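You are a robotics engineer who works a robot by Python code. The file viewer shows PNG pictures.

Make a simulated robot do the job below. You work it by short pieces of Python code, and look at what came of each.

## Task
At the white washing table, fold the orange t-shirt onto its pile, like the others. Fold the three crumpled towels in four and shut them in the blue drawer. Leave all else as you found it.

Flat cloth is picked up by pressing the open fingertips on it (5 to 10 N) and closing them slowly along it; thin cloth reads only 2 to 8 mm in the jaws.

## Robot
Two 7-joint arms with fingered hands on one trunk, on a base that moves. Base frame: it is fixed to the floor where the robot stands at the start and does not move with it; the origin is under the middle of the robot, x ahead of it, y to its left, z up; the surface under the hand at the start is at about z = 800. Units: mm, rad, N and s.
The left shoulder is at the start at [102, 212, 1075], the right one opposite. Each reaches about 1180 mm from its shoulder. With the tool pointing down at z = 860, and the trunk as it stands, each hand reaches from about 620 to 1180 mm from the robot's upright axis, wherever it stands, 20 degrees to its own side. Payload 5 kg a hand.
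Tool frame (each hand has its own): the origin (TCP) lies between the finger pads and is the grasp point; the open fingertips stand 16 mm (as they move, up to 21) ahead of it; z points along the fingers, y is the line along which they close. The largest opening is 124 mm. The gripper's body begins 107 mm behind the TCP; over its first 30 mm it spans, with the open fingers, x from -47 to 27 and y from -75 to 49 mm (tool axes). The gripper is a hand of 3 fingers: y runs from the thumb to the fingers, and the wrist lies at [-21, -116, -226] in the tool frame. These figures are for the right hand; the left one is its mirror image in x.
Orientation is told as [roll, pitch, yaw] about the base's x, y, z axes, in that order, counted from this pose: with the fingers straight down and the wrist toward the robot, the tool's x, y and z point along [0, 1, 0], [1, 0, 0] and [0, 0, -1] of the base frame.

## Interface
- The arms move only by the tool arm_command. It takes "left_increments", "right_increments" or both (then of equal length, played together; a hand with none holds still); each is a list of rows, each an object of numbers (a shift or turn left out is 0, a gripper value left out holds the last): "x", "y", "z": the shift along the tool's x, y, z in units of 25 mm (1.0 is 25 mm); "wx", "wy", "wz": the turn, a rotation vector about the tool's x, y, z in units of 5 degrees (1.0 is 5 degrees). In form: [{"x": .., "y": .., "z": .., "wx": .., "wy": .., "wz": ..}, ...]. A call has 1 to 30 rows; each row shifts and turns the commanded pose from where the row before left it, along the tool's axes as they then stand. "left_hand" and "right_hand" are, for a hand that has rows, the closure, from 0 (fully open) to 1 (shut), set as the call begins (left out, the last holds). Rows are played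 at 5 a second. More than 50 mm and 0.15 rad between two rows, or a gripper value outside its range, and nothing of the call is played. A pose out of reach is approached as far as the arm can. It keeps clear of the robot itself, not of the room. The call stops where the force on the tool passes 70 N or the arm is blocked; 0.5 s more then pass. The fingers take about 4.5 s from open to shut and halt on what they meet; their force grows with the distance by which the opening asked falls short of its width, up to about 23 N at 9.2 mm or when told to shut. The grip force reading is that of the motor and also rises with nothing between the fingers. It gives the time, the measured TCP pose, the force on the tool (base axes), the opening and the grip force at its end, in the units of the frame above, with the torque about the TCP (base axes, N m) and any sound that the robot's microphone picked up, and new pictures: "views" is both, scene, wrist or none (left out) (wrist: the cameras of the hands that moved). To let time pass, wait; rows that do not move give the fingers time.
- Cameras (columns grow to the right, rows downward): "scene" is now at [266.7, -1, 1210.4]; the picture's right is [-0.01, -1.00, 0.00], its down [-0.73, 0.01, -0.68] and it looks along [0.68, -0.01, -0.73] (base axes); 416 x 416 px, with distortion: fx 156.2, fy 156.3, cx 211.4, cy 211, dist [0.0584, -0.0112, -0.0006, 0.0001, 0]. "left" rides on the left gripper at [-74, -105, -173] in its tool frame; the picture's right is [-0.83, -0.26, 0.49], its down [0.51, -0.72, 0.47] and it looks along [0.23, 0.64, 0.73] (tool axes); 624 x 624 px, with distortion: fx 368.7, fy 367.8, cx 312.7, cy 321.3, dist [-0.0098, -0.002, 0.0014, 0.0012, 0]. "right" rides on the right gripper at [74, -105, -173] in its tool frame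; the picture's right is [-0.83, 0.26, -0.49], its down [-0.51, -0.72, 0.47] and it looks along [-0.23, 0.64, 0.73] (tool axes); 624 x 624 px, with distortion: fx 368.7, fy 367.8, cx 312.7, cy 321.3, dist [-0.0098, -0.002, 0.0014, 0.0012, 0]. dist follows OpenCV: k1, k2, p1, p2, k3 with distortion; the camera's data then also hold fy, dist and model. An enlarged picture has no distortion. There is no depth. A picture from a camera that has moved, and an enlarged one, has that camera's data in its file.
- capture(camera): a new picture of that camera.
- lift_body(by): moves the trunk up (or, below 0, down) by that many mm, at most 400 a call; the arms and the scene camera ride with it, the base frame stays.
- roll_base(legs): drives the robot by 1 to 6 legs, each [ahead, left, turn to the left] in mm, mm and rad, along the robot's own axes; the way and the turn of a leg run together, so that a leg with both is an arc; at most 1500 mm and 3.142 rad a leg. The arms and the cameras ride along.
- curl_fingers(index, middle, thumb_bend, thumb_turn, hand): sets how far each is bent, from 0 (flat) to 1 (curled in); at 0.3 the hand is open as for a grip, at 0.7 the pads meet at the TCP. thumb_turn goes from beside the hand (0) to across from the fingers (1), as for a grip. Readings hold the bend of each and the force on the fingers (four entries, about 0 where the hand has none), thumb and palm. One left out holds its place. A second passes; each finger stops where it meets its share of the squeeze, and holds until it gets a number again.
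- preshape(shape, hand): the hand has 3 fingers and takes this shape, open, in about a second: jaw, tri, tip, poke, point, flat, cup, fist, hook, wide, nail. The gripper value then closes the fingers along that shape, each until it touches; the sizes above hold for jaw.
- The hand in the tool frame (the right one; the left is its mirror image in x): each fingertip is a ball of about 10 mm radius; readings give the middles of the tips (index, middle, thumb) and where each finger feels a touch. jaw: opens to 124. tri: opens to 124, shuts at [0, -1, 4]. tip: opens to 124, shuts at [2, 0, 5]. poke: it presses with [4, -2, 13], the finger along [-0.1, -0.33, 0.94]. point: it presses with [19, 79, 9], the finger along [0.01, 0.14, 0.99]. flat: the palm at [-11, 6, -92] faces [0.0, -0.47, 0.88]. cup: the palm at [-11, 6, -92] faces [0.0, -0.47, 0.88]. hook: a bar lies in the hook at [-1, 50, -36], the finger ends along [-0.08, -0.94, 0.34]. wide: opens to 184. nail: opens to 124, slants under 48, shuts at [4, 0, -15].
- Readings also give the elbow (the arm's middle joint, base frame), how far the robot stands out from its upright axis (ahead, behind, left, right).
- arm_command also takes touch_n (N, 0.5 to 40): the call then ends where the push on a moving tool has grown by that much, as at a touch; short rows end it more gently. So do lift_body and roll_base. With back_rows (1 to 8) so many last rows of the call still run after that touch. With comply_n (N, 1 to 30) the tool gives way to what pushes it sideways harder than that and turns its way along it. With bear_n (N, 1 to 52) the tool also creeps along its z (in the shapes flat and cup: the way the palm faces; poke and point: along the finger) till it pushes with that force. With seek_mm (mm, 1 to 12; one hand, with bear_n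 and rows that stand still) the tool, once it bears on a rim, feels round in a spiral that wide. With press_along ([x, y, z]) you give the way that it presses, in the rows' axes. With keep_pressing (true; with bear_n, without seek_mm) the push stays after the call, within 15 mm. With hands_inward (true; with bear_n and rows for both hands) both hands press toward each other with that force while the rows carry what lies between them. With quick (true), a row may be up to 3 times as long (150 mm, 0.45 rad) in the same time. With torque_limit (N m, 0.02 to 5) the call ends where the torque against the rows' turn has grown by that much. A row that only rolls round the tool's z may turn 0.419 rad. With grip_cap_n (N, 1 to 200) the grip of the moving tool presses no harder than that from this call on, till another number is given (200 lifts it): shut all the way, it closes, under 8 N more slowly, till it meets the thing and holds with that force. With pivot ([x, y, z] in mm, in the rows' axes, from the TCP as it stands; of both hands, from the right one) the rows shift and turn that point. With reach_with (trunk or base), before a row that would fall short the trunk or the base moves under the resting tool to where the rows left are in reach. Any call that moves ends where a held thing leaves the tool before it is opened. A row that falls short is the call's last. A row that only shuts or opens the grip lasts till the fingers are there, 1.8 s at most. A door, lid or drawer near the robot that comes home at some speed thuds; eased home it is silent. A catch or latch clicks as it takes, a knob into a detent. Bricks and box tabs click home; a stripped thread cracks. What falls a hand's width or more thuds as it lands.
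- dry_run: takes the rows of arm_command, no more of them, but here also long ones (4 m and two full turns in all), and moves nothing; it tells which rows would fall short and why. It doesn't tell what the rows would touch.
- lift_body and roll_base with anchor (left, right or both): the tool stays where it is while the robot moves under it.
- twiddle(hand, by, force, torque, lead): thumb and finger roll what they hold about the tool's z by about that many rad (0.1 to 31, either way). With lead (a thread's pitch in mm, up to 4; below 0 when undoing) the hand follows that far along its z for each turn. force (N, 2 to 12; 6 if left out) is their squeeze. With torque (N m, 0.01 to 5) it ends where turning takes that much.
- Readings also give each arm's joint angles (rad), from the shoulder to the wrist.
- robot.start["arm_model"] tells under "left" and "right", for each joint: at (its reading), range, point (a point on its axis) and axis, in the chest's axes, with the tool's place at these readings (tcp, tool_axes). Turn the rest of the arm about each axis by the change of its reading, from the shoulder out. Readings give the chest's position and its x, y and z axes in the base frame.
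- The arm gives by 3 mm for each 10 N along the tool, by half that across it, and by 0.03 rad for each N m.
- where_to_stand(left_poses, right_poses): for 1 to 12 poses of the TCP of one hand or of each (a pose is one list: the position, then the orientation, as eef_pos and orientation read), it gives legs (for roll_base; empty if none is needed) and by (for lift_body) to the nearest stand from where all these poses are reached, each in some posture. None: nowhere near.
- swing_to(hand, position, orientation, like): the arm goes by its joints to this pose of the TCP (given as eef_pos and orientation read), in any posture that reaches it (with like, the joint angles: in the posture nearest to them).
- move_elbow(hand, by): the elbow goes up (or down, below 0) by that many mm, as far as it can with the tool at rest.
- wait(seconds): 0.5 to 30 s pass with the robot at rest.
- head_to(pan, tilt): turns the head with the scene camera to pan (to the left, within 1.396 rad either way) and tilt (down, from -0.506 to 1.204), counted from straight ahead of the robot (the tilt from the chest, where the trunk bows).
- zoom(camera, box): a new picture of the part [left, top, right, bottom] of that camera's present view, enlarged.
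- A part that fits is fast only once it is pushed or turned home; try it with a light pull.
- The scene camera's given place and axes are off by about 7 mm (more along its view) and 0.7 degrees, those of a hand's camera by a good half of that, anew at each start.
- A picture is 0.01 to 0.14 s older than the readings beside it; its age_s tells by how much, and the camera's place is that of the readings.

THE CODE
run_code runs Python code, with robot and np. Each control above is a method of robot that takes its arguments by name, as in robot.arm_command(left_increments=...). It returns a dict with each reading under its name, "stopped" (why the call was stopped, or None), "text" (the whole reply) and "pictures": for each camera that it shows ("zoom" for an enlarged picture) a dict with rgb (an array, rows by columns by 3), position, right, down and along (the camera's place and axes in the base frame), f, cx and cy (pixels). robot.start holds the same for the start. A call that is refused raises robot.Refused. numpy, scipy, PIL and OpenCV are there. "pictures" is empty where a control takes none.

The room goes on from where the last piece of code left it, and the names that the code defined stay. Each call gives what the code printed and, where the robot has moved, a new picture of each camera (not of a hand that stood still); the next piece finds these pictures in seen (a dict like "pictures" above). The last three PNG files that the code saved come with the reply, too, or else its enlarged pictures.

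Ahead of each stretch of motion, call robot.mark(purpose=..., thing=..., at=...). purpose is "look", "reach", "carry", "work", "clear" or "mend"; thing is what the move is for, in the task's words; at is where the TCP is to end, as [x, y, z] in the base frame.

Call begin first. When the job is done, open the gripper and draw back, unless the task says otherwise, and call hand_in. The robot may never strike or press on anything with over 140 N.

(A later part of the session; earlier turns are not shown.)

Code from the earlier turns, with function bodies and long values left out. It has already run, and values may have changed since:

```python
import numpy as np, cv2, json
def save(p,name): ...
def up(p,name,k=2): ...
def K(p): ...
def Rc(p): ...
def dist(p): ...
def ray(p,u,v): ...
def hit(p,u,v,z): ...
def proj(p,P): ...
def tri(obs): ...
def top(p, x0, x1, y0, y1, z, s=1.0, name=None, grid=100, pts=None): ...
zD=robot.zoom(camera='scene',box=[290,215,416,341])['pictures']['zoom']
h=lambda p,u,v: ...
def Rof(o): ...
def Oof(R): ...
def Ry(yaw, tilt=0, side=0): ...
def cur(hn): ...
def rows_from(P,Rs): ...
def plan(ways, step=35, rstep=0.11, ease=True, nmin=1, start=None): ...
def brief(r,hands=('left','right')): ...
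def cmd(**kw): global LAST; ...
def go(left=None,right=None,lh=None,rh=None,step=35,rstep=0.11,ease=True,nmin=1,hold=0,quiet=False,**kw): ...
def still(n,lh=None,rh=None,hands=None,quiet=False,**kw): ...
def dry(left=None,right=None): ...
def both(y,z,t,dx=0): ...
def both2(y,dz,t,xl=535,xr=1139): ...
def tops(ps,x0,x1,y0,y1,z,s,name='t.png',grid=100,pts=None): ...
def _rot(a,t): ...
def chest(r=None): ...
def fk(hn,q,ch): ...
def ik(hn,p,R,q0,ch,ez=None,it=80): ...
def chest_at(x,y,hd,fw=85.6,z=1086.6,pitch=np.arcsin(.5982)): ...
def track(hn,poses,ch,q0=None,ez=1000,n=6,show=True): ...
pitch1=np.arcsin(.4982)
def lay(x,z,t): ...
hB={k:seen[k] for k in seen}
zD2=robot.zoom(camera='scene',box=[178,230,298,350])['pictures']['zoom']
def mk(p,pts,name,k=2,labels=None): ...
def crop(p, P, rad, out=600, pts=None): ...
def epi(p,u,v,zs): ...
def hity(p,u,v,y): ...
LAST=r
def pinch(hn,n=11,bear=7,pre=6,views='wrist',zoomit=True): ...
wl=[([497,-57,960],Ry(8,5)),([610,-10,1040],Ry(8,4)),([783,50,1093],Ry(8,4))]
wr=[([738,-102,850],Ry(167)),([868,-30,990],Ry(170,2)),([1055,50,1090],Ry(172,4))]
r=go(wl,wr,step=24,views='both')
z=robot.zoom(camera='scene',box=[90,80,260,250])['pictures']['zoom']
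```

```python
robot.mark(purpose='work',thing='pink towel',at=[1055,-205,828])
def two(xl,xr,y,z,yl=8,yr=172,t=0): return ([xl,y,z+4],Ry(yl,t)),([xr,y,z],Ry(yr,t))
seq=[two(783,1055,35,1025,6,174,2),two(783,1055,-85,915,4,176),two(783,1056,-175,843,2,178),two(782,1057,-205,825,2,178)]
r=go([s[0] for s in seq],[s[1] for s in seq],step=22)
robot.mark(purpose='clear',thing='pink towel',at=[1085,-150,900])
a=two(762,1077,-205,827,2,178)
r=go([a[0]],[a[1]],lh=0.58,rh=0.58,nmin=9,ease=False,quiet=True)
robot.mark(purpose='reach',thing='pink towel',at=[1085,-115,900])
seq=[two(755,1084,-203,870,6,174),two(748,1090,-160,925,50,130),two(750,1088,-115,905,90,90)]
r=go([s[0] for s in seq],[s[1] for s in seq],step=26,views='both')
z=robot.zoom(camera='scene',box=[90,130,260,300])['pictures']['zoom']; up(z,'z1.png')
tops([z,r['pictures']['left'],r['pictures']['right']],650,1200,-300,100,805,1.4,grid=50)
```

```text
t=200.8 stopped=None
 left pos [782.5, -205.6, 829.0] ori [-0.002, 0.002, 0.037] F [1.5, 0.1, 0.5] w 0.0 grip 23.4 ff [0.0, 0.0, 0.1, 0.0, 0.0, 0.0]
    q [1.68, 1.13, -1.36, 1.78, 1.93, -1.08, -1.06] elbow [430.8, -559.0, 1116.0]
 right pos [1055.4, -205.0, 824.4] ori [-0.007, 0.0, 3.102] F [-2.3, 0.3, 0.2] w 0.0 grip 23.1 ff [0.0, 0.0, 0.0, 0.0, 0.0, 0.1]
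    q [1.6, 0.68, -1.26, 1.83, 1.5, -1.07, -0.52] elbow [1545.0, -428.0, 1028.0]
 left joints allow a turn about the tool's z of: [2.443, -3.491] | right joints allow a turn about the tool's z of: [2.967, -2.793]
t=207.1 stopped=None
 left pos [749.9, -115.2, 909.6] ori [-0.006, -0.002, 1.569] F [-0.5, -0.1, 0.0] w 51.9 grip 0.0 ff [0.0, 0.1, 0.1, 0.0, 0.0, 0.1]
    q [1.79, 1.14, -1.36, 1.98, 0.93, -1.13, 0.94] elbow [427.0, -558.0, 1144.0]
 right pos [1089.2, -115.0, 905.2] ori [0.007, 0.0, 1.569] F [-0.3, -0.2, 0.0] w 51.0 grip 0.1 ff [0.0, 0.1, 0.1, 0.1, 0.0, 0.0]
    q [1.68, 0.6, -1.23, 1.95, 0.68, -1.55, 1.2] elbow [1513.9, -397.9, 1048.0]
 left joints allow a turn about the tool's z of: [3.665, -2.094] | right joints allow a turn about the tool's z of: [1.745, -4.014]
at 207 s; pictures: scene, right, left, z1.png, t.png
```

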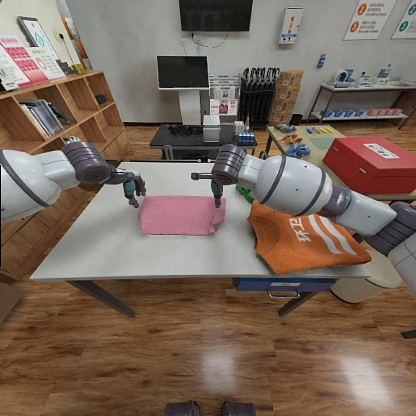

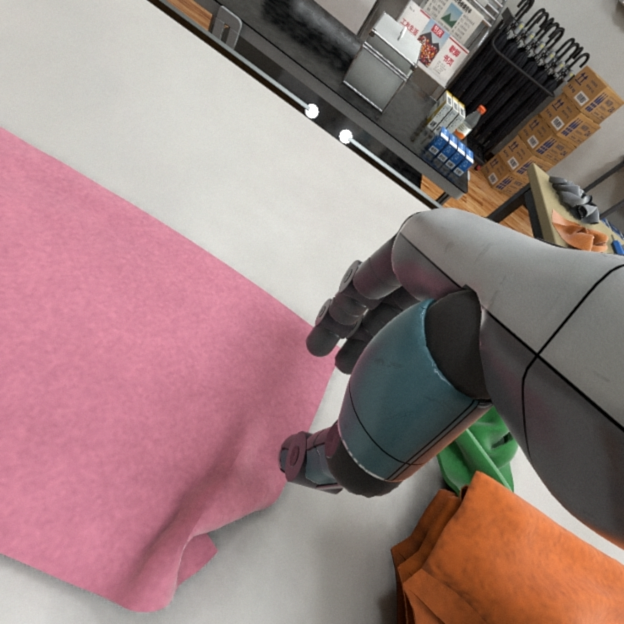

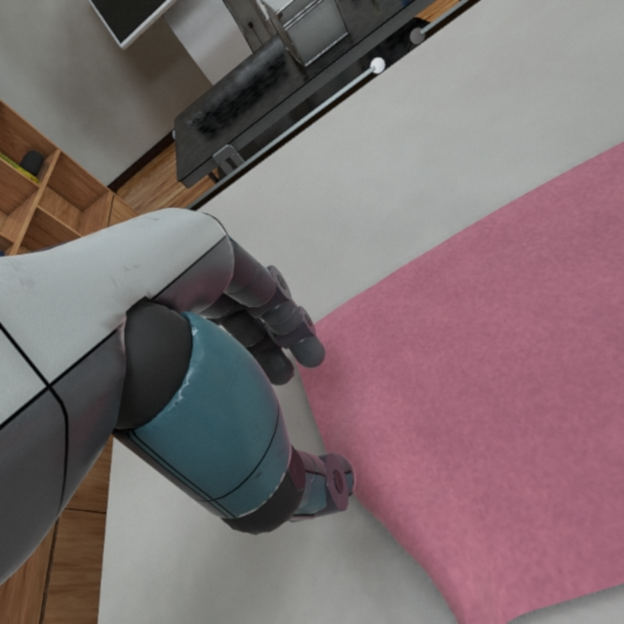

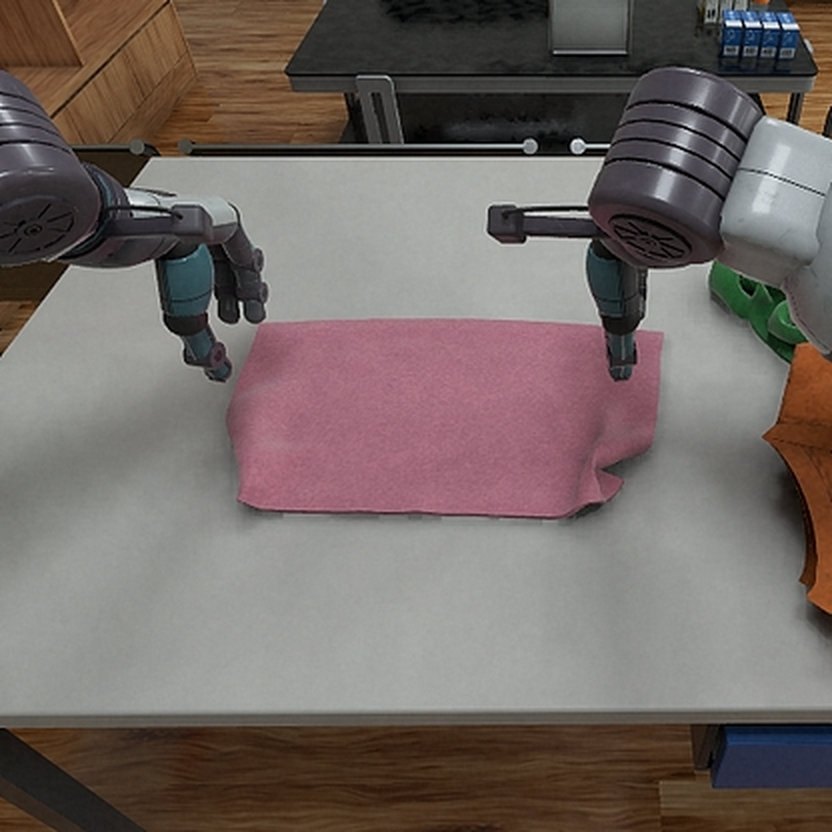

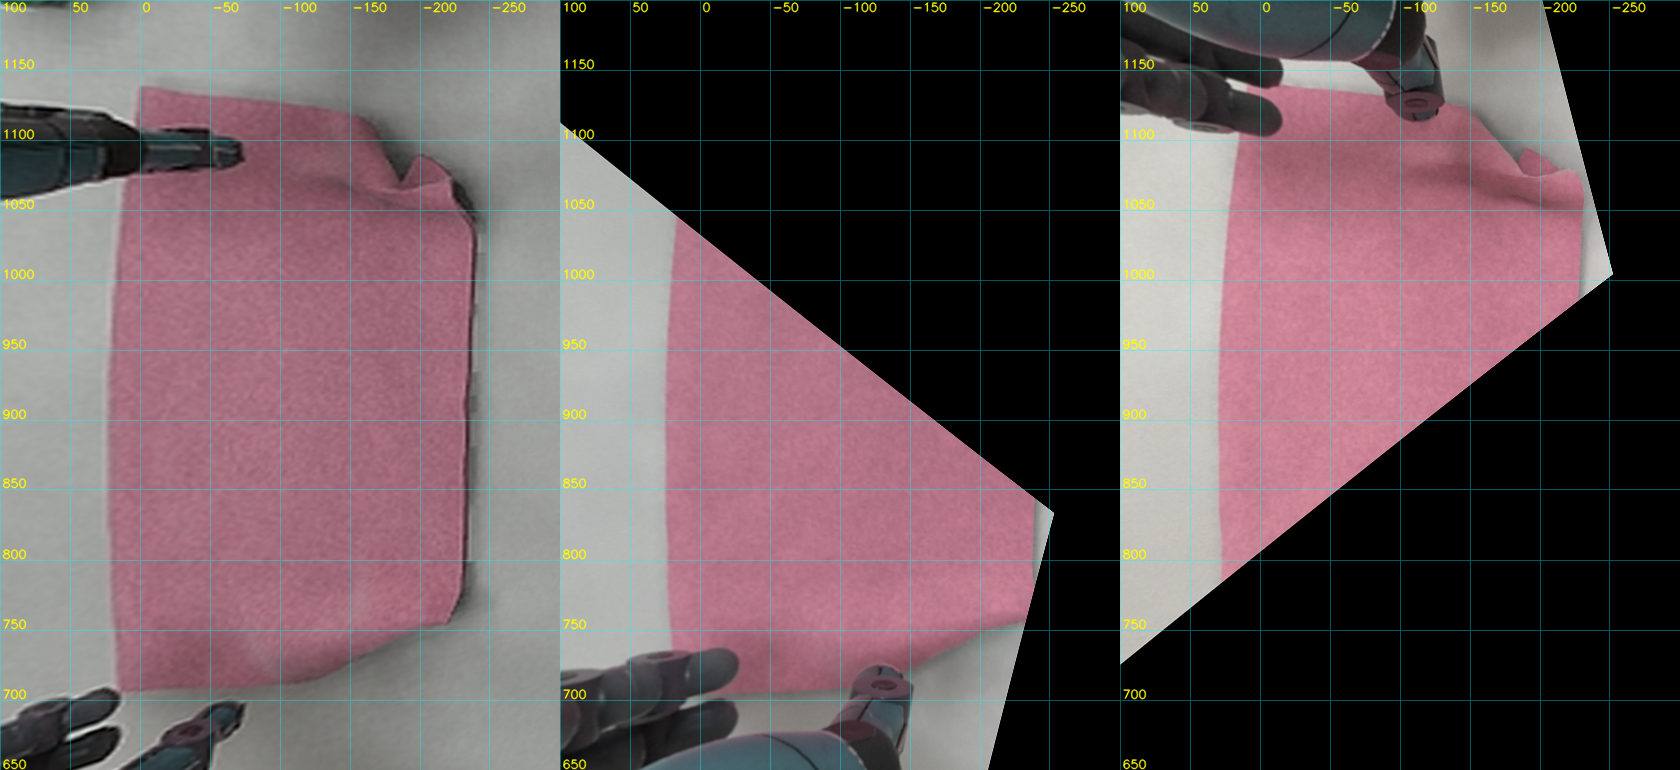

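```python
robot.mark(purpose='reach',thing='pink towel',at=[742,-108,822])
r=go([([744,-109,865],Ry(90)),([742,-108,829],Ry(90))],[([1096,-113,861],Ry(88)),([1097,-113,825],Ry(88))],step=22,quiet=True)
robot.mark(purpose='work',thing='pink towel',at=[742,-108,960])
r=pinch(('left','right'),views='none',zoomit=False)
r=go([([742,-108,850],Ry(90)),([741,-90,965],Ry(90,8))],[([1097,-112,846],Ry(89)),([1098,-92,961],Ry(90,8))],step=20,views='both')
z=robot.zoom(camera='scene',box=[100,130,250,280])['pictures']['zoom']; up(z,'z1.png')
```

```text
t=210.0 stopped=None
 left pos [741.7, -108.2, 822.0] ori [0.004, 0.0, 1.569] F [-0.8, 0.4, 5.5] w 52.1 grip 0.1 ff [0.0, 0.0, 0.0, 0.0, 0.1, 0.0]
    q [1.7, 1.12, -1.42, 1.91, 0.81, -1.02, 0.98] elbow [434.0, -554.0, 1114.9]
 right pos [1096.7, -112.8, 815.1] ori [-0.002, -0.003, 1.533] F [0.0, 0.0, 6.3] w 51.2 grip 0.1 ff [0.0, 0.1, 0.0, 0.0, 0.0, 0.0]
    q [1.57, 0.6, -1.29, 1.89, 0.55, -1.47, 1.25] elbow [1513.0, -416.1, 1007.0]
 left joints allow a turn about the tool's z of: [3.665, -2.269] | right joints allow a turn about the tool's z of: [1.745, -4.014]
t=215.0 stopped=None
 left pos [742.6, -108.6, 822.0] ori [0.004, 0.0, 1.569] F [0.5, -1.7, 7.2] w 0.0 grip 23.1 ff [0.0, 0.1, 0.0, 0.0, 0.0, 0.1]
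    q [1.69, 1.11, -1.41, 1.91, 0.81, -1.02, 0.98] elbow [433.8, -553.9, 1114.1]
 right pos [1097.8, -113.0, 815.7] ori [-0.002, -0.002, 1.533] F [1.2, 0.8, 6.7] w 0.0 grip 23.2 ff [0.0, 0.0, 0.0, 0.0, 0.0, 0.0]
    q [1.57, 0.6, -1.28, 1.89, 0.55, -1.47, 1.24] elbow [1514.1, -416.0, 1007.0]
 left joints allow a turn about the tool's z of: [3.665, -2.269] | right joints allow a turn about the tool's z of: [1.745, -4.014]
t=217.5 stopped=None
 left pos [739.4, -89.7, 961.0] ori [-0.002, -0.138, 1.578] F [-0.3, 0.1, -0.7] w 0.0 grip 23.0 ff [0.1, 0.0, 0.0, 0.0, 0.0, 0.0]
    q [1.82, 1.16, -1.32, 1.99, 0.86, -1.1, 0.96] elbow [422.0, -564.9, 1153.0]
 right pos [1096.6, -91.2, 956.2] ori [0.0, -0.138, 1.574] F [-0.4, -0.1, -0.2] w 0.0 grip 23.7 ff [0.0, 0.1, 0.0, 0.0, 0.1, 0.0]
    q [1.72, 0.62, -1.21, 1.98, 0.6, -1.54, 1.19] elbow [1520.0, -395.3, 1066.0]
 left joints allow a turn about the tool's z of: [3.665, -2.094] | right joints allow a turn about the tool's z of: [1.745, -4.014]
at 218 s; pictures: scene, right, left, z1.png
```

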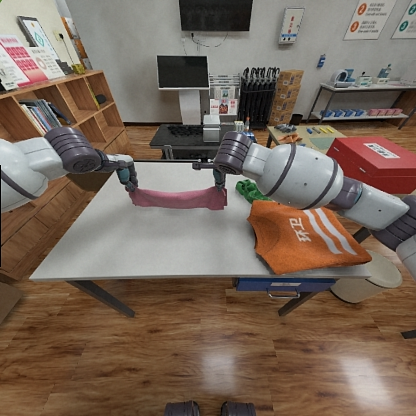

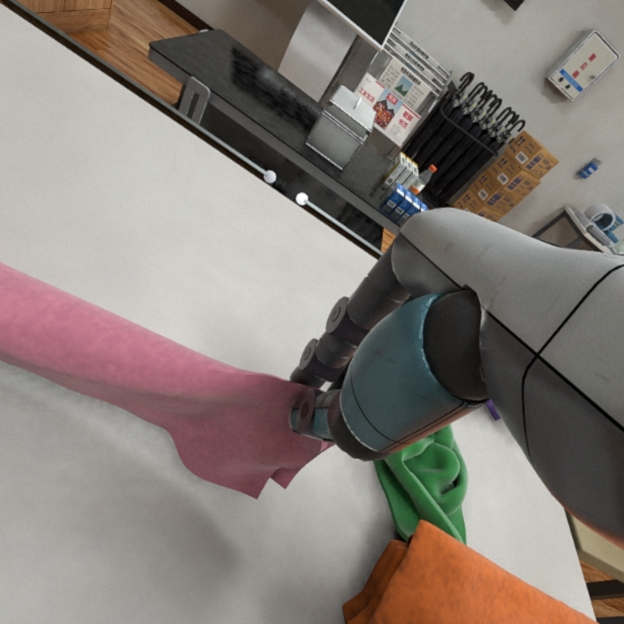

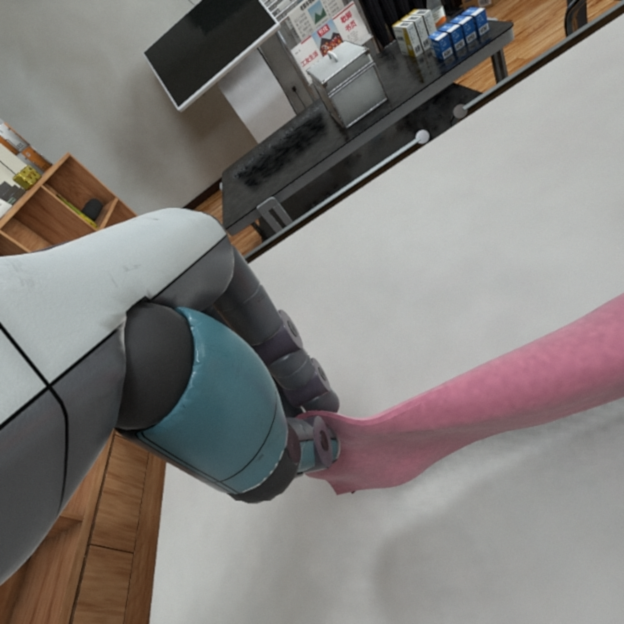

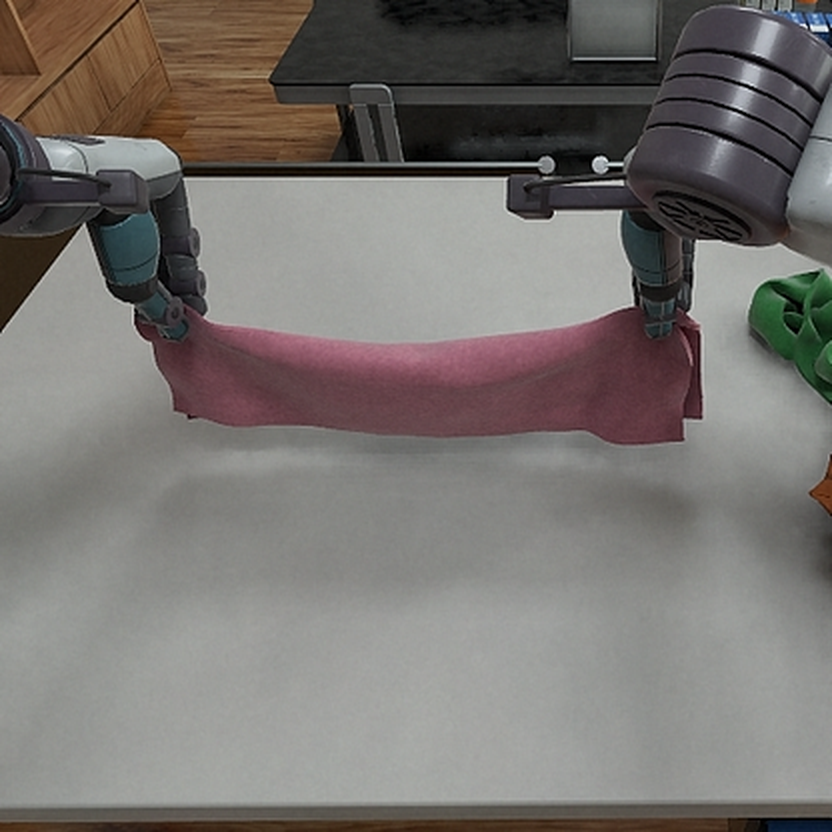

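```python
robot.mark(purpose='work',thing='pink towel',at=[735,-215,833])
def nat(xl,xr,y,z,t): return ([xl,y,z+5],Ry(90,t)),([xr,y,z],Ry(90,t))
seq=[nat(735,1102,-88,932,20),nat(735,1102,-145,880,26),nat(735,1102,-198,838,26),nat(735,1102,-220,828,25)]
r=go([s[0] for s in seq],[s[1] for s in seq],step=16,views='both')
z=robot.zoom(camera='scene',box=[110,150,250,290])['pictures']['zoom']; up(z,'z1.png')
```

```text
t=222.0 stopped=None
 left pos [735.4, -219.4, 833.4] ori [0.0, -0.443, 1.571] F [0.4, 1.1, -0.2] w 0.0 grip 23.2 ff [0.1, 0.1, 0.1, 0.1, 0.1, 0.1]
    q [1.37, 1.38, -1.37, 2.31, -0.06, -0.92, 1.57] elbow [384.0, -682.0, 1125.9]
 right pos [1102.2, -220.2, 828.7] ori [-0.003, -0.436, 1.573] F [-0.5, 0.0, 0.2] w 0.0 grip 22.8 ff [0.0, 0.0, 0.1, 0.0, 0.0, 0.0]
    q [1.41, 0.72, -1.43, 2.29, -0.1, -1.55, 1.46] elbow [1562.1, -479.9, 968.1]
 left joints allow a turn about the tool's z of: [0.698, -1.745] | right joints allow a turn about the tool's z of: [1.745, -1.745]
at 222 s; pictures: scene, right, left, z1.png
```

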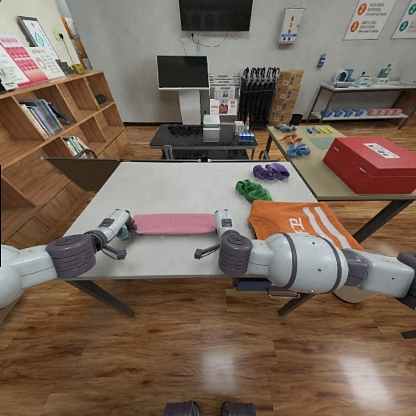

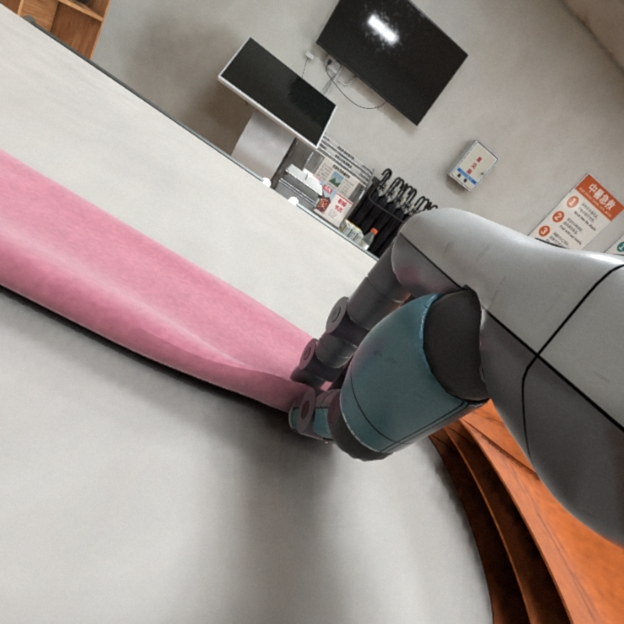

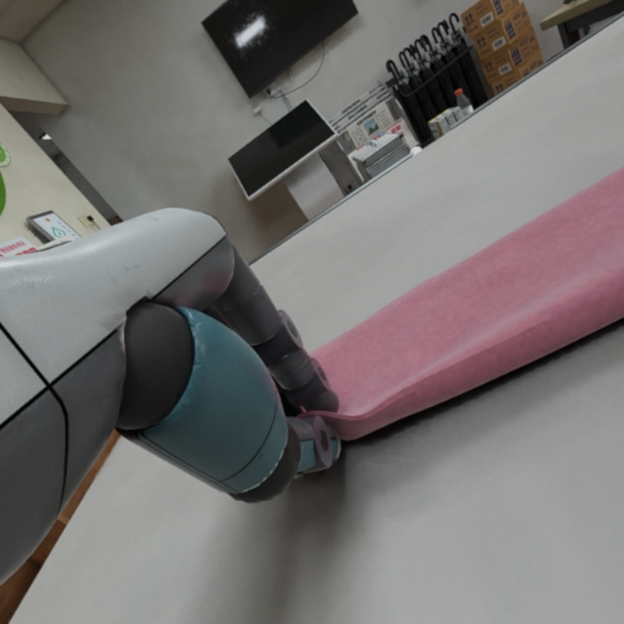

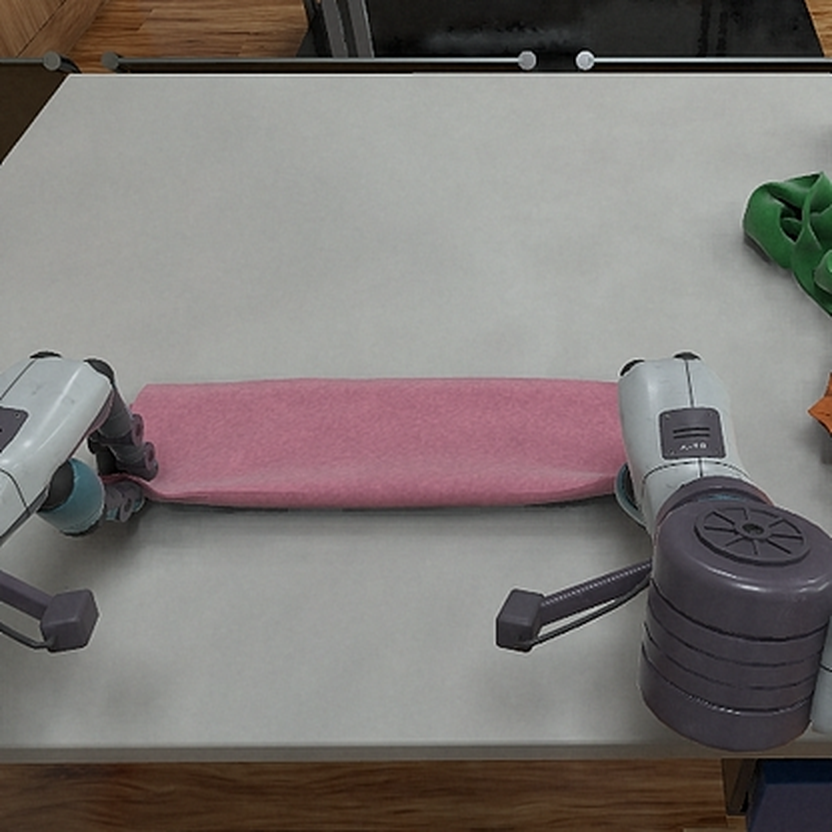

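```python
robot.mark(purpose='clear',thing='pink towel',at=[1102,-235,900])
a=nat(735,1102,-221,833,25)
r=go([a[0]],[a[1]],lh=0.58,rh=0.58,nmin=6,ease=False,quiet=True)
seq=[nat(735,1102,-240,868,22),nat(720,1110,-235,935,10)]
r=go([s[0] for s in seq],[s[1] for s in seq],step=26,views='both')
z=robot.zoom(camera='scene',box=[110,150,250,290])['pictures']['zoom']
for nm,a,b in [('attL',(418,474),(291,408)),('attR',(657,473),(489,408)),('barL',(490,545),(315,468)),('barR',(680,542),(475,468)),('TL',(238,420),(77,365)),('BL',(140,497),(91,430))]:
    print(nm,tri([h(zD,*a),h(zD2,*b)]))
print(hity(zD2,724/2,365/2,-420),hity(zD2,678/2,427/2,-420))
print('from above',[hit(hB['right'],u,v,712).round() for u,v in [(84,346),(53,352),(47,425),(76,430)]])
zD3=robot.zoom(camera='scene',box=[226,250,346,370])['pictures']['zoom']; up(zD3,'z2.png')
tops([z,r['pictures']['left'],r['pictures']['right']],650,1200,-300,0,810,1.4,grid=50)
```

```text
t=225.5 stopped=None
 left pos [720.3, -235.1, 940.6] ori [0.0, -0.173, 1.566] F [-0.5, 0.3, -0.1] w 52.7 grip 0.0 ff [0.1, 0.0, 0.0, 0.0, 0.1, 0.0]
    q [1.62, 1.45, -1.23, 2.35, 0.73, -1.05, 1.1] elbow [377.0, -691.9, 1171.0]
 right pos [1110.1, -235.1, 935.4] ori [0.007, -0.173, 1.567] F [-0.2, 0.0, 0.1] w 51.2 grip 0.0 ff [0.0, 0.1, 0.1, 0.0, 0.0, 0.0]
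    q [1.58, 0.71, -1.2, 2.35, 0.48, -1.72, 1.35] elbow [1559.0, -439.0, 1027.1]
 left joints allow a turn about the tool's z of: [4.014, -1.92] | right joints allow a turn about the tool's z of: [0.349, -4.538]
attL (array([1294.14456902, -393.0525414 ,  645.53224479]), array([1.7, 1.7]))
attR (array([1414.66857421, -393.01410458,  645.82330542]), array([1.4, 1.4]))
barL (array([1306.77041317, -427.12034304,  648.3590609 ]), array([1.5, 1.5]))
barR (array([1400.87024038, -425.96961397,  646.41288366]), array([0.7, 0.7]))
TL (array([1170.67104264, -392.1983411 ,  712.32673822]), array([1.9, 1.9]))
BL (array([1169.10336827, -393.30844855,  610.09164625]), array([0.9, 0.9]))
[1502.9610052  -420.          790.56031783] [1506.52629207 -420.          699.6177593 ]
from above [array([1326., -391.,  712.]), array([1336., -423.,  712.]), array([1428., -420.,  712.]), array([1435., -392.,  712.])]
at 226 s; pictures: scene, right, left, z2.png, t.png
```

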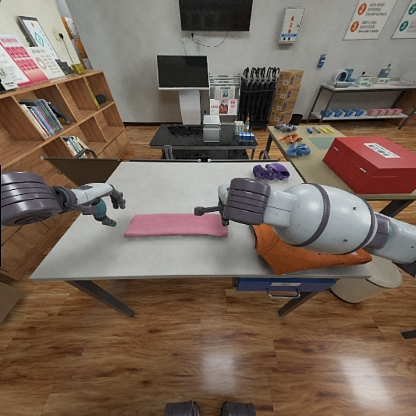

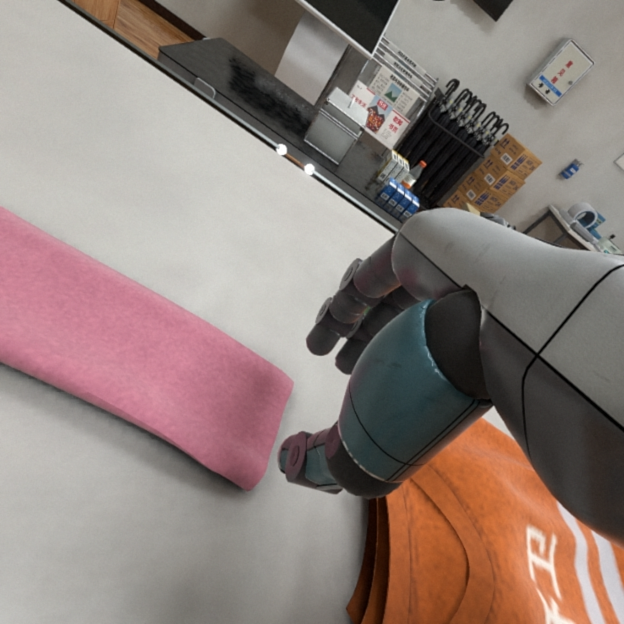

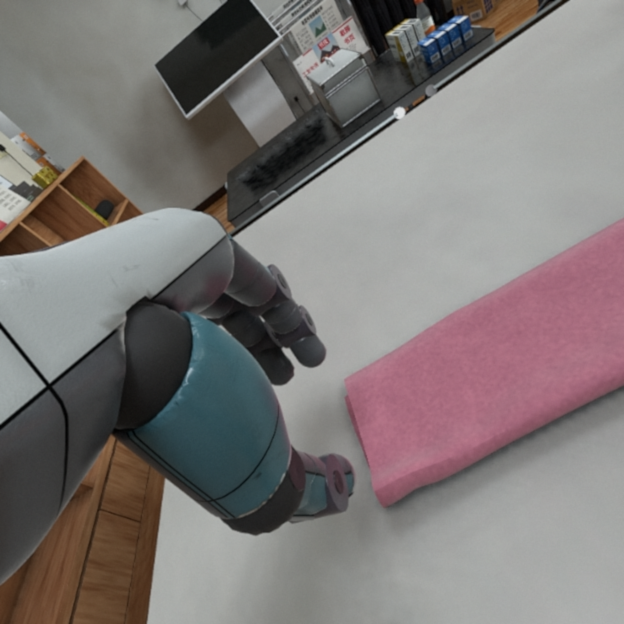

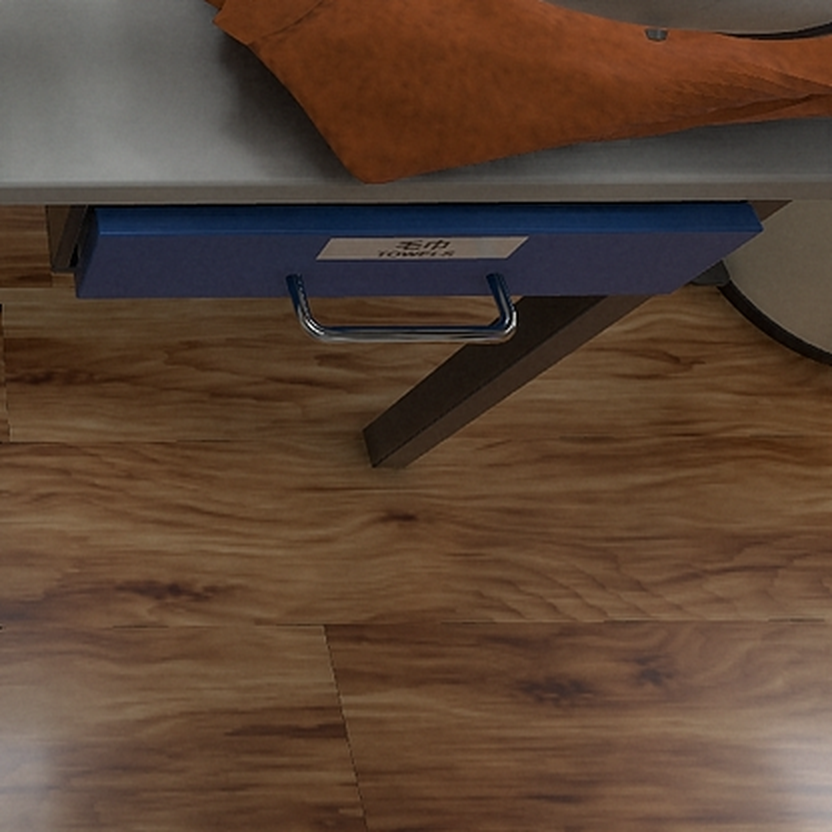

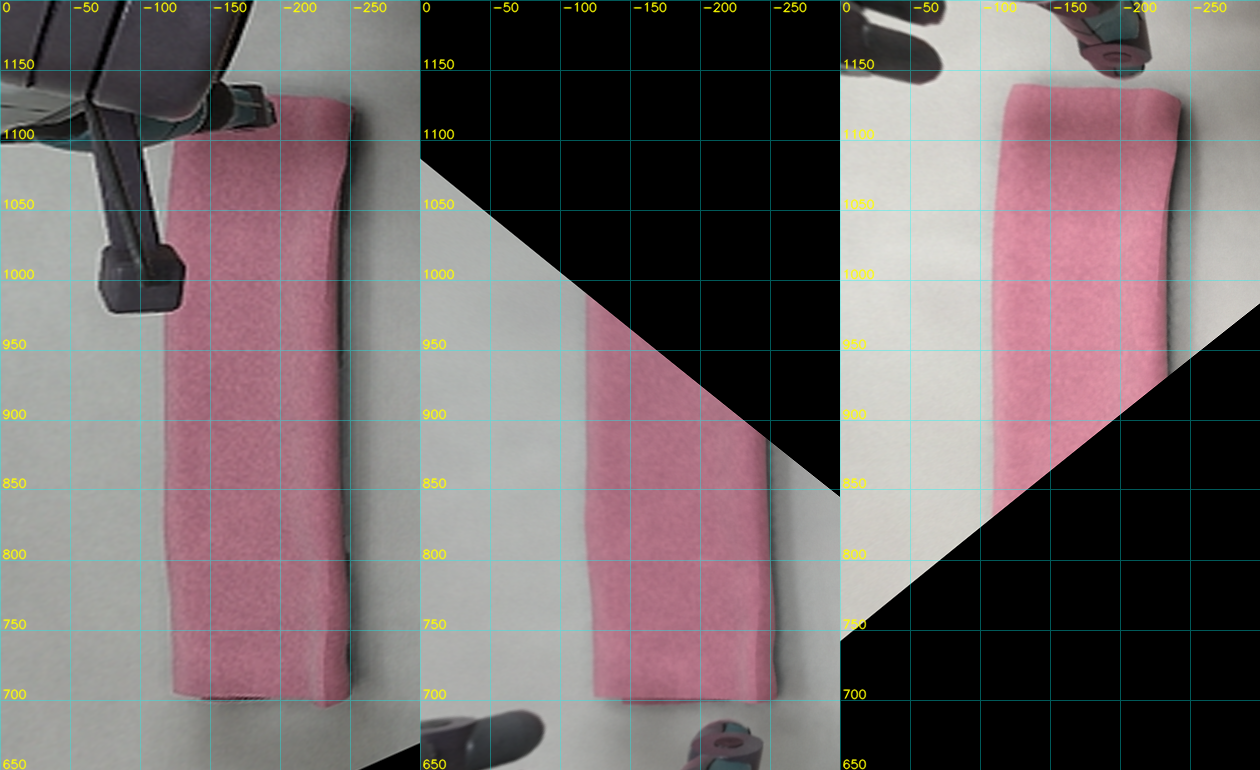

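```python
robot.mark(purpose='look',thing='blue drawer',at=LAST['right_eef_pos'])
r=robot.head_to(pan=-0.25,tilt=1.2); LAST=r; pH=r['pictures']['scene']; up(pH,'z1.png'); print(pH['position'],pH['along'],r['stands out'])
top(pH,700,1700,-1200,-300,660,0.9,'t1.png')
```

```text
[1074.  -655.  1319.5] [ 0.0904  0.3516 -0.9318] [700.0, 270.0, 760.0, 580.0]
at 227 s; pictures: scene, z1.png, t1.png
```

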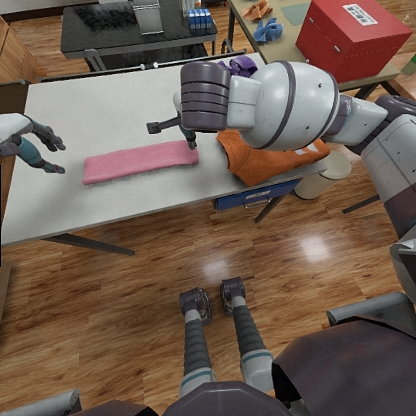

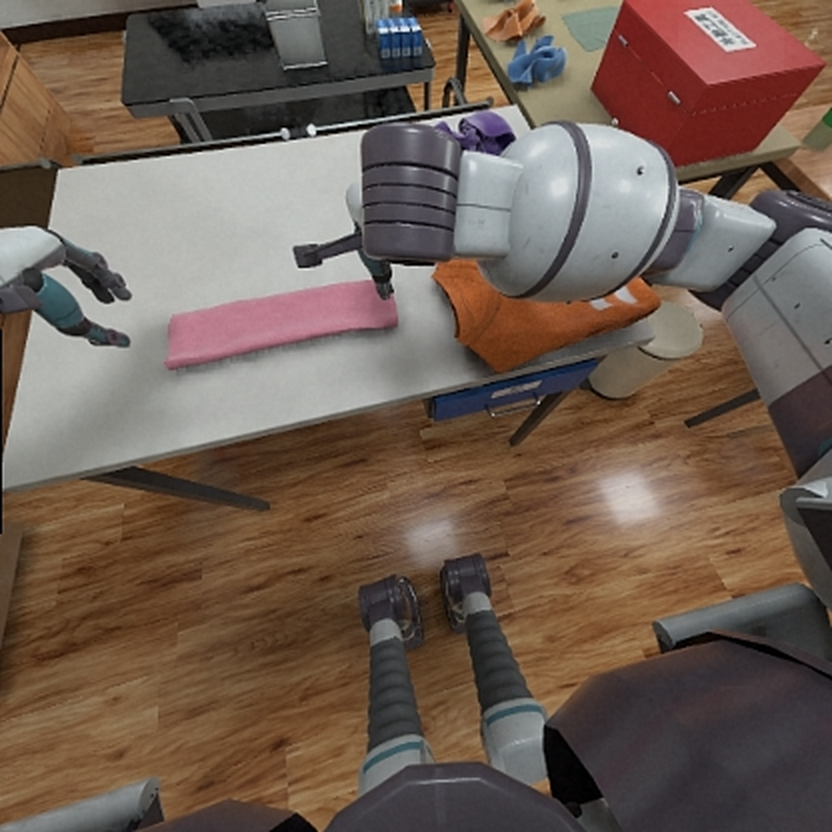

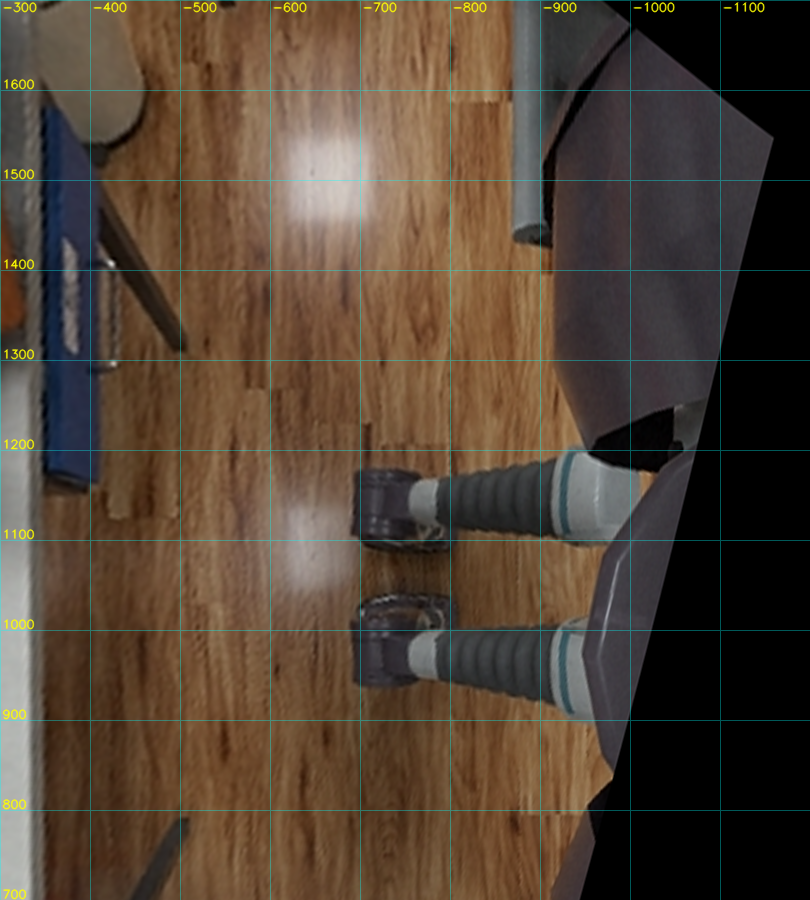

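```python
c0=chest(); print(c0[0],LAST['robot x, y, heading'])
for by in (-980,-1060):
    ch=chest_at(1060,by,90,62.2,1213.1,pitch1); print('base',by)
    dy=by+860
    q=np.array(LAST['right_joint angles'])
    o=track('right',[([1230,-470,950],Ry(100,10)),([1340,-520,800],Ry(92,35)),([1354,-480,690],Ry(90,50)),([1354,-420,645],Ry(90,50)),([1354,-730,645],Ry(90,50)),([1354,-780,690],Ry(90,50))],ch,q,ez=950)
    qn=[1.7,.6,-1.2,1.8,1.5,-1.1,-.5]
    for yy in (-490,-620):
        track('right',[([1215,yy,850],Ry(180,5)),([1410,yy,650],Ry(180,22))],ch,qn,ez=1000)
```

```text
[1059.3 -797.8 1212.7] [1059.5, -860.6, 1.567]
base -980
  right [1230 -470  950] err 92/92 [ 1.07  0.9  -0.52  2.48  0.75 -1.62  0.83] elb [1635. -712.  952.] wr [1286. -536. 1162.]
  right [1340 -520  800] err 33/119 [-0.26  0.85 -0.02  2.48 -0.63 -0.62  1.29] elb [ 1630. -1099.   953.] wr [1381. -737.  893.]
  right [1354 -480  690] err 0/3 [ 0.08  1.02 -0.59  2.16 -1.37 -0.93  2.04] elb [1670. -988.  950.] wr [1375. -727.  746.]
  right [1354 -420  645] err 0/0 [ 0.56  1.08 -1.08  1.99 -1.27 -1.08  2.15] elb [1678. -873.  950.] wr [1375. -667.  701.]
  right [1354 -730  645] err 0/0 [-0.65  0.28  0.06  2.11 -2.73 -0.6   2.97] elb [ 1407. -1309.   992.] wr [1375. -977.  701.]
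  right [1354 -780  690] err 0/0 [-0.81  0.29  0.08  2.19 -2.73 -0.67  2.97] elb [ 1411. -1337.  1061.] wr [ 1375. -1027.   746.]
  right [1215 -490  850] err 0/0 [ 1.03  1.07 -0.69  2.26  1.61 -1.16 -0.69] elb [1681. -755. 1000.] wr [1350. -469. 1065.]
  right [1410 -490  650] err 0/0 [ 0.58  1.17 -0.55  1.68  2.22 -1.1  -1.76] elb [1704. -858. 1000.] wr [1602. -469.  816.]
  right [1215 -620  850] err 28/28 [ 0.63  1.15 -0.4   2.48  1.56 -1.13 -0.67] elb [1704. -846. 1001.] wr [1357. -576. 1055.]
  right [1410 -620  650] err 0/0 [-0.06  1.09  0.02  1.91  2.09 -1.12 -1.77] elb [1697. -990. 1000.] wr [1602. -599.  816.]
base -1060
  right [1230 -470  950] err 0/0 [ 1.07  0.89 -0.56  2.48  0.6  -1.57  0.85] elb [1632. -790.  950.] wr [1277. -617. 1152.]
  right [1340 -520  800] err 0/30 [ 0.06  1.   -0.21  2.44 -0.44 -0.81  1.27] elb [ 1670. -1067.   950.] wr [1369. -743.  918.]
  right [1354 -480  690] err 0/0 [ 0.44  1.07 -0.86  2.07 -1.21 -0.97  2.04] elb [1679. -977.  950.] wr [1375. -727.  746.]
  right [1354 -420  645] err 0/0 [ 0.83  1.05 -1.26  1.88 -1.16 -1.05  2.16] elb [1668. -887.  950.] wr [1375. -667.  701.]
  right [1354 -730  645] err 0/0 [-0.5   0.47 -0.06  2.12 -2.26 -0.56  2.58] elb [ 1488. -1326.   950.] wr [1375. -977.  701.]
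  right [1354 -780  690] err 0/0 [-0.66  0.26  0.11  2.23 -2.72 -0.47  2.97] elb [ 1399. -1393.   994.] wr [ 1375. -1027.   746.]
  right [1215 -490  850] err 0/0 [ 1.21  0.99 -0.8   2.06  1.66 -1.2  -0.77] elb [1658. -781. 1000.] wr [1350. -469. 1065.]
  right [1410 -490  650] err 0/0 [ 0.95  1.12 -0.88  1.5   2.3  -1.12 -1.78] elb [1690. -862. 1000.] wr [1602. -469.  816.]
  right [1215 -620  850] err 0/0 [ 0.88  1.11 -0.58  2.37  1.57 -1.15 -0.65] elb [1693. -872. 1000.] wr [1350. -599. 1065.]
  right [1410 -620  650] err 0/0 [ 0.32  1.16 -0.31  1.78  2.17 -1.09 -1.76] elb [1706. -988. 1000.] wr [1602. -599.  816.]
at 227 s; pictures: none, as the robot has not moved
```

```python
robot.mark(purpose='reach',thing='blue drawer',at=[1354,-495,712])
r=robot.roll_base(legs=[[-200,0,0]]); LAST=r
r=robot.head_to(pan=-0.1,tilt=0.85); LAST=r; brief(r); print(r['robot x, y, heading'])
wr=[([1240,-480,895],Ry(96,16)),([1335,-505,795],Ry(92,35)),([1354,-495,712],Ry(90,50))]
dry(right=wr+[([1354,-425,650],Ry(90,50)),([1354,-730,650],Ry(90,50))])
```

```text
t=230.1 stopped=None
 left pos [719.3, -435.3, 939.9] ori [0.0, -0.173, 1.567] F [-0.2, 0.5, 0.0] w 52.7 grip 0.1 ff [0.0, 0.0, 0.0, 0.1, 0.1, 0.0]
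    q [1.62, 1.45, -1.23, 2.35, 0.73, -1.05, 1.1] elbow [377.1, -892.9, 1171.0]
 right pos [1109.1, -434.5, 935.0] ori [0.007, -0.175, 1.569] F [-0.3, 0.0, 0.0] w 51.2 grip 0.1 ff [0.0, 0.1, 0.1, 0.1, 0.0, 0.0]
    q [1.58, 0.71, -1.21, 2.35, 0.48, -1.72, 1.35] elbow [1558.3, -638.0, 1027.1]
[1059.6, -1058.1, 1.571]
right hand would fall short: row 1, 2 (row 1: joint 4 at its end (1 is at the shoulder); short by 9.0 mm and 0.017 rad; another posture of the arm reaches the last pose; with reach_with the robot looks for a place from which the rows are in reach)
right fingertips at the last pose, as now bent (base frame): [[1346.0, -703.0, 675.0], [1370.0, -704.0, 674.0], [1354.0, -751.0, 619.0]]
at 230 s; pictures: scene, right, left
```

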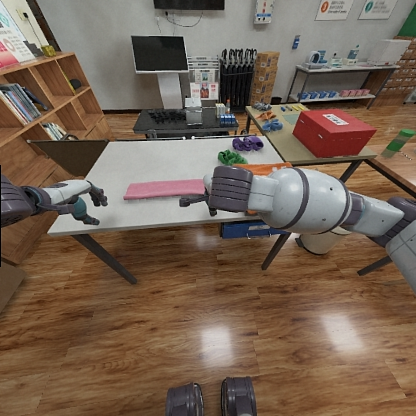

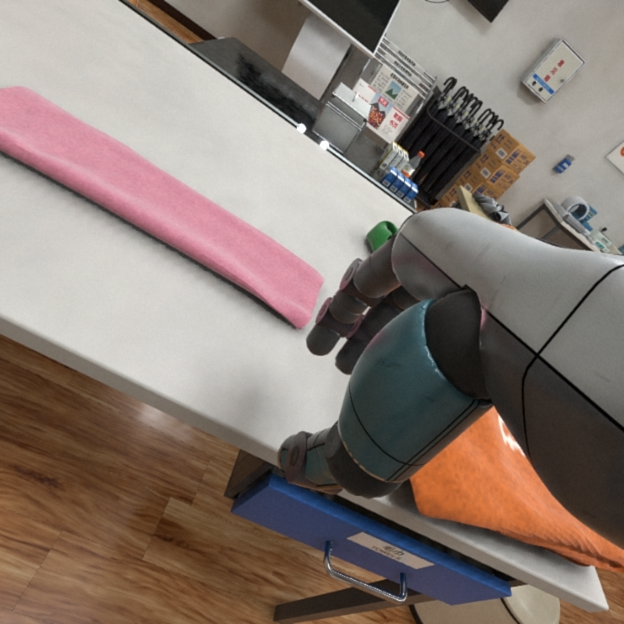

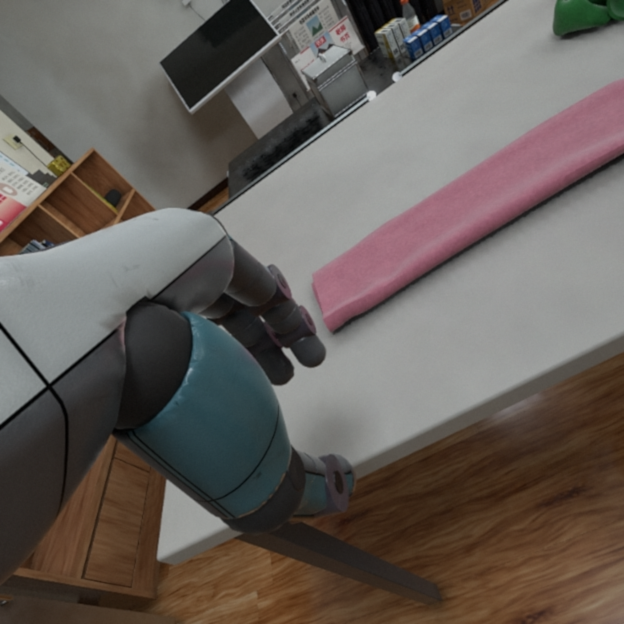

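```python
zh=robot.zoom(camera='right',box=[300,510,430,624])['pictures']['zoom']; up(zh,'z1.png',1); print(zh['rgb'].shape)
zs=robot.zoom(camera='scene',box=[215,205,275,265])['pictures']['zoom']; up(zs,'z2.png')
wr=[([1230,-470,900],Ry(96,5)),([1350,-500,800],Ry(92,22)),([1354,-495,712],Ry(90,45))]
dry(right=wr+[([1354,-425,650],Ry(90,48)),([1354,-730,650],Ry(90,48))])
```

```text
(624, 624, 3)
every row is in reach
right fingertips at the last pose, as now bent (base frame): [[1346.0, -702.0, 674.0], [1370.0, -703.0, 673.0], [1354.0, -752.0, 620.0]]
at 230 s; pictures: scene, z1.png, z2.png
```

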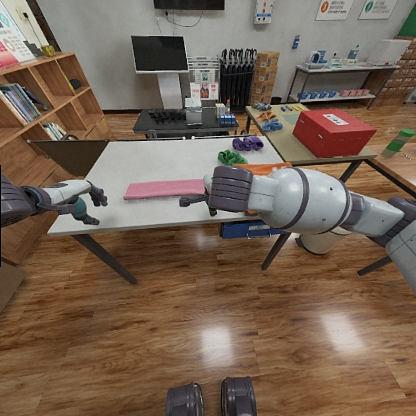

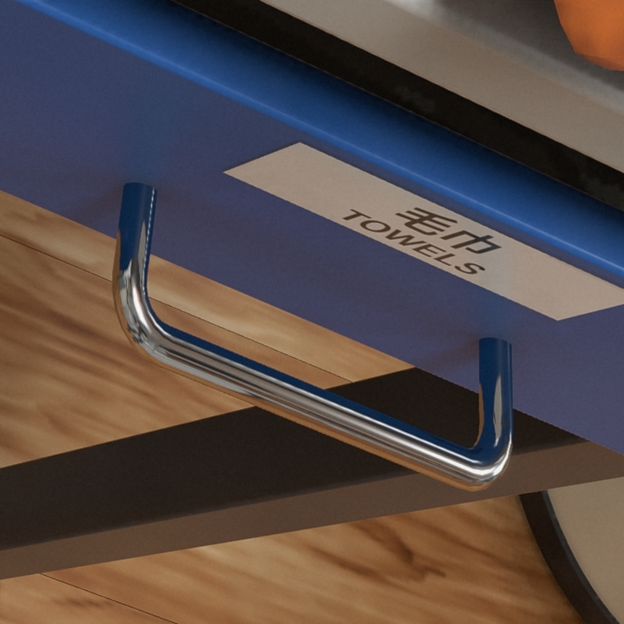

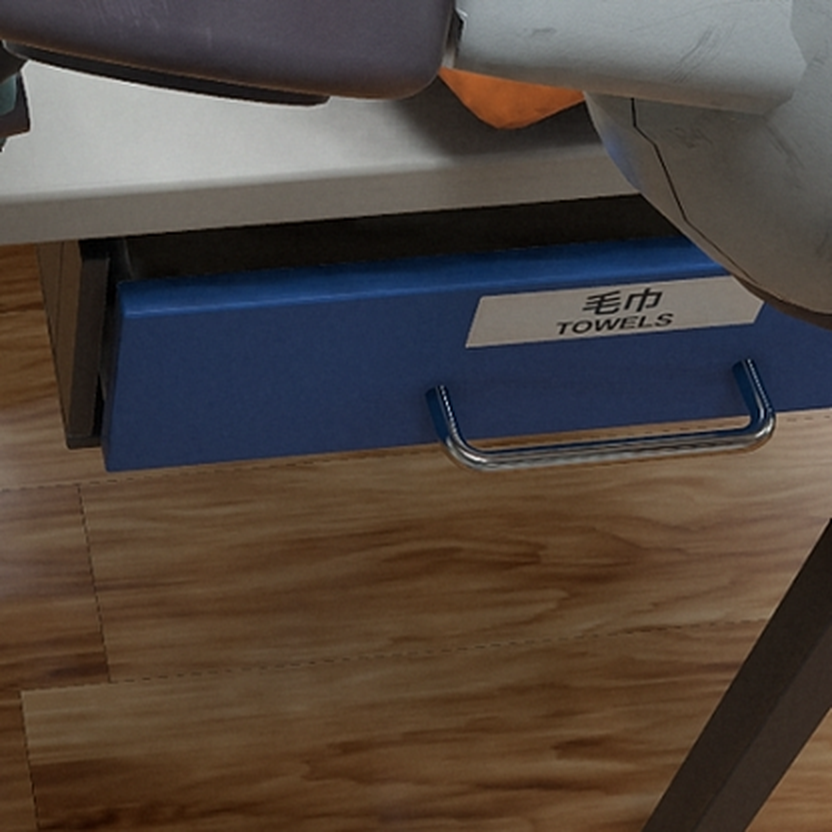

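```python
pb=hB['right']
for nm,a,b,c,d in [('attL',(140,188),(435,390),(291,408),(418,474)),('attR',(496,343),(743,364),(489,408),(657,473))]:
    print(nm,tri([(zh,*a),h(zs,*b),h(zD2,*c),h(zD,*d)]))
print('bendL',tri([(zh,140,330),h(zs,463,456),(pb,57,349)]),tri([(zh,140,330),(pb,57,349)]))
print('bendR',tri([(zh,487,467),h(zs,760,433),(pb,51,426)]),tri([(zh,487,467),(pb,51,426)]))
robot.mark(purpose='reach',thing='blue drawer',at=[1354,-495,712])
r=go(right=wr,step=28,rh=0.62,views='both')
zh2=robot.zoom(camera='right',box=[130,260,430,560])['pictures']['zoom']; up(zh2,'z1.png',1)
```

```text
attL (array([1294.03303646, -392.68355398,  650.6541552 ]), array([6.5, 1.6, 0.3, 4.7]))
attR (array([1413.31129478, -392.69772178,  651.43503629]), array([6.6, 1.8, 0.7, 4.4]))
bendL (array([1299.08763303, -421.06807604,  652.93248892]), array([4.1, 4.5, 0.9])) (array([1301.36582621, -420.25496771,  656.72236208]), array([0.1, 0.1]))
bendR (array([1409.68241787, -419.41275046,  653.13914672]), array([4. , 5.6, 3.2])) (array([1410.25029056, -417.54462848,  657.91308481]), array([1.1, 1.1]))
t=233.8 stopped=None
 right pos [1354.4, -495.0, 712.3] ori [0.007, -0.785, 1.565] F [-0.1, 0.0, 0.2] w 48.3 grip 0.0 ff [0.1, 0.1, 0.1, 0.1, 0.0, 0.1]
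    q [0.84, 1.23, -1.33, 2.18, -1.02, -1.13, 2.05] elbow [1710.2, -911.0, 1022.9]
 right joints allow a turn about the tool's z of: [2.793, -1.396]
at 234 s; pictures: scene, right, z1.png
```

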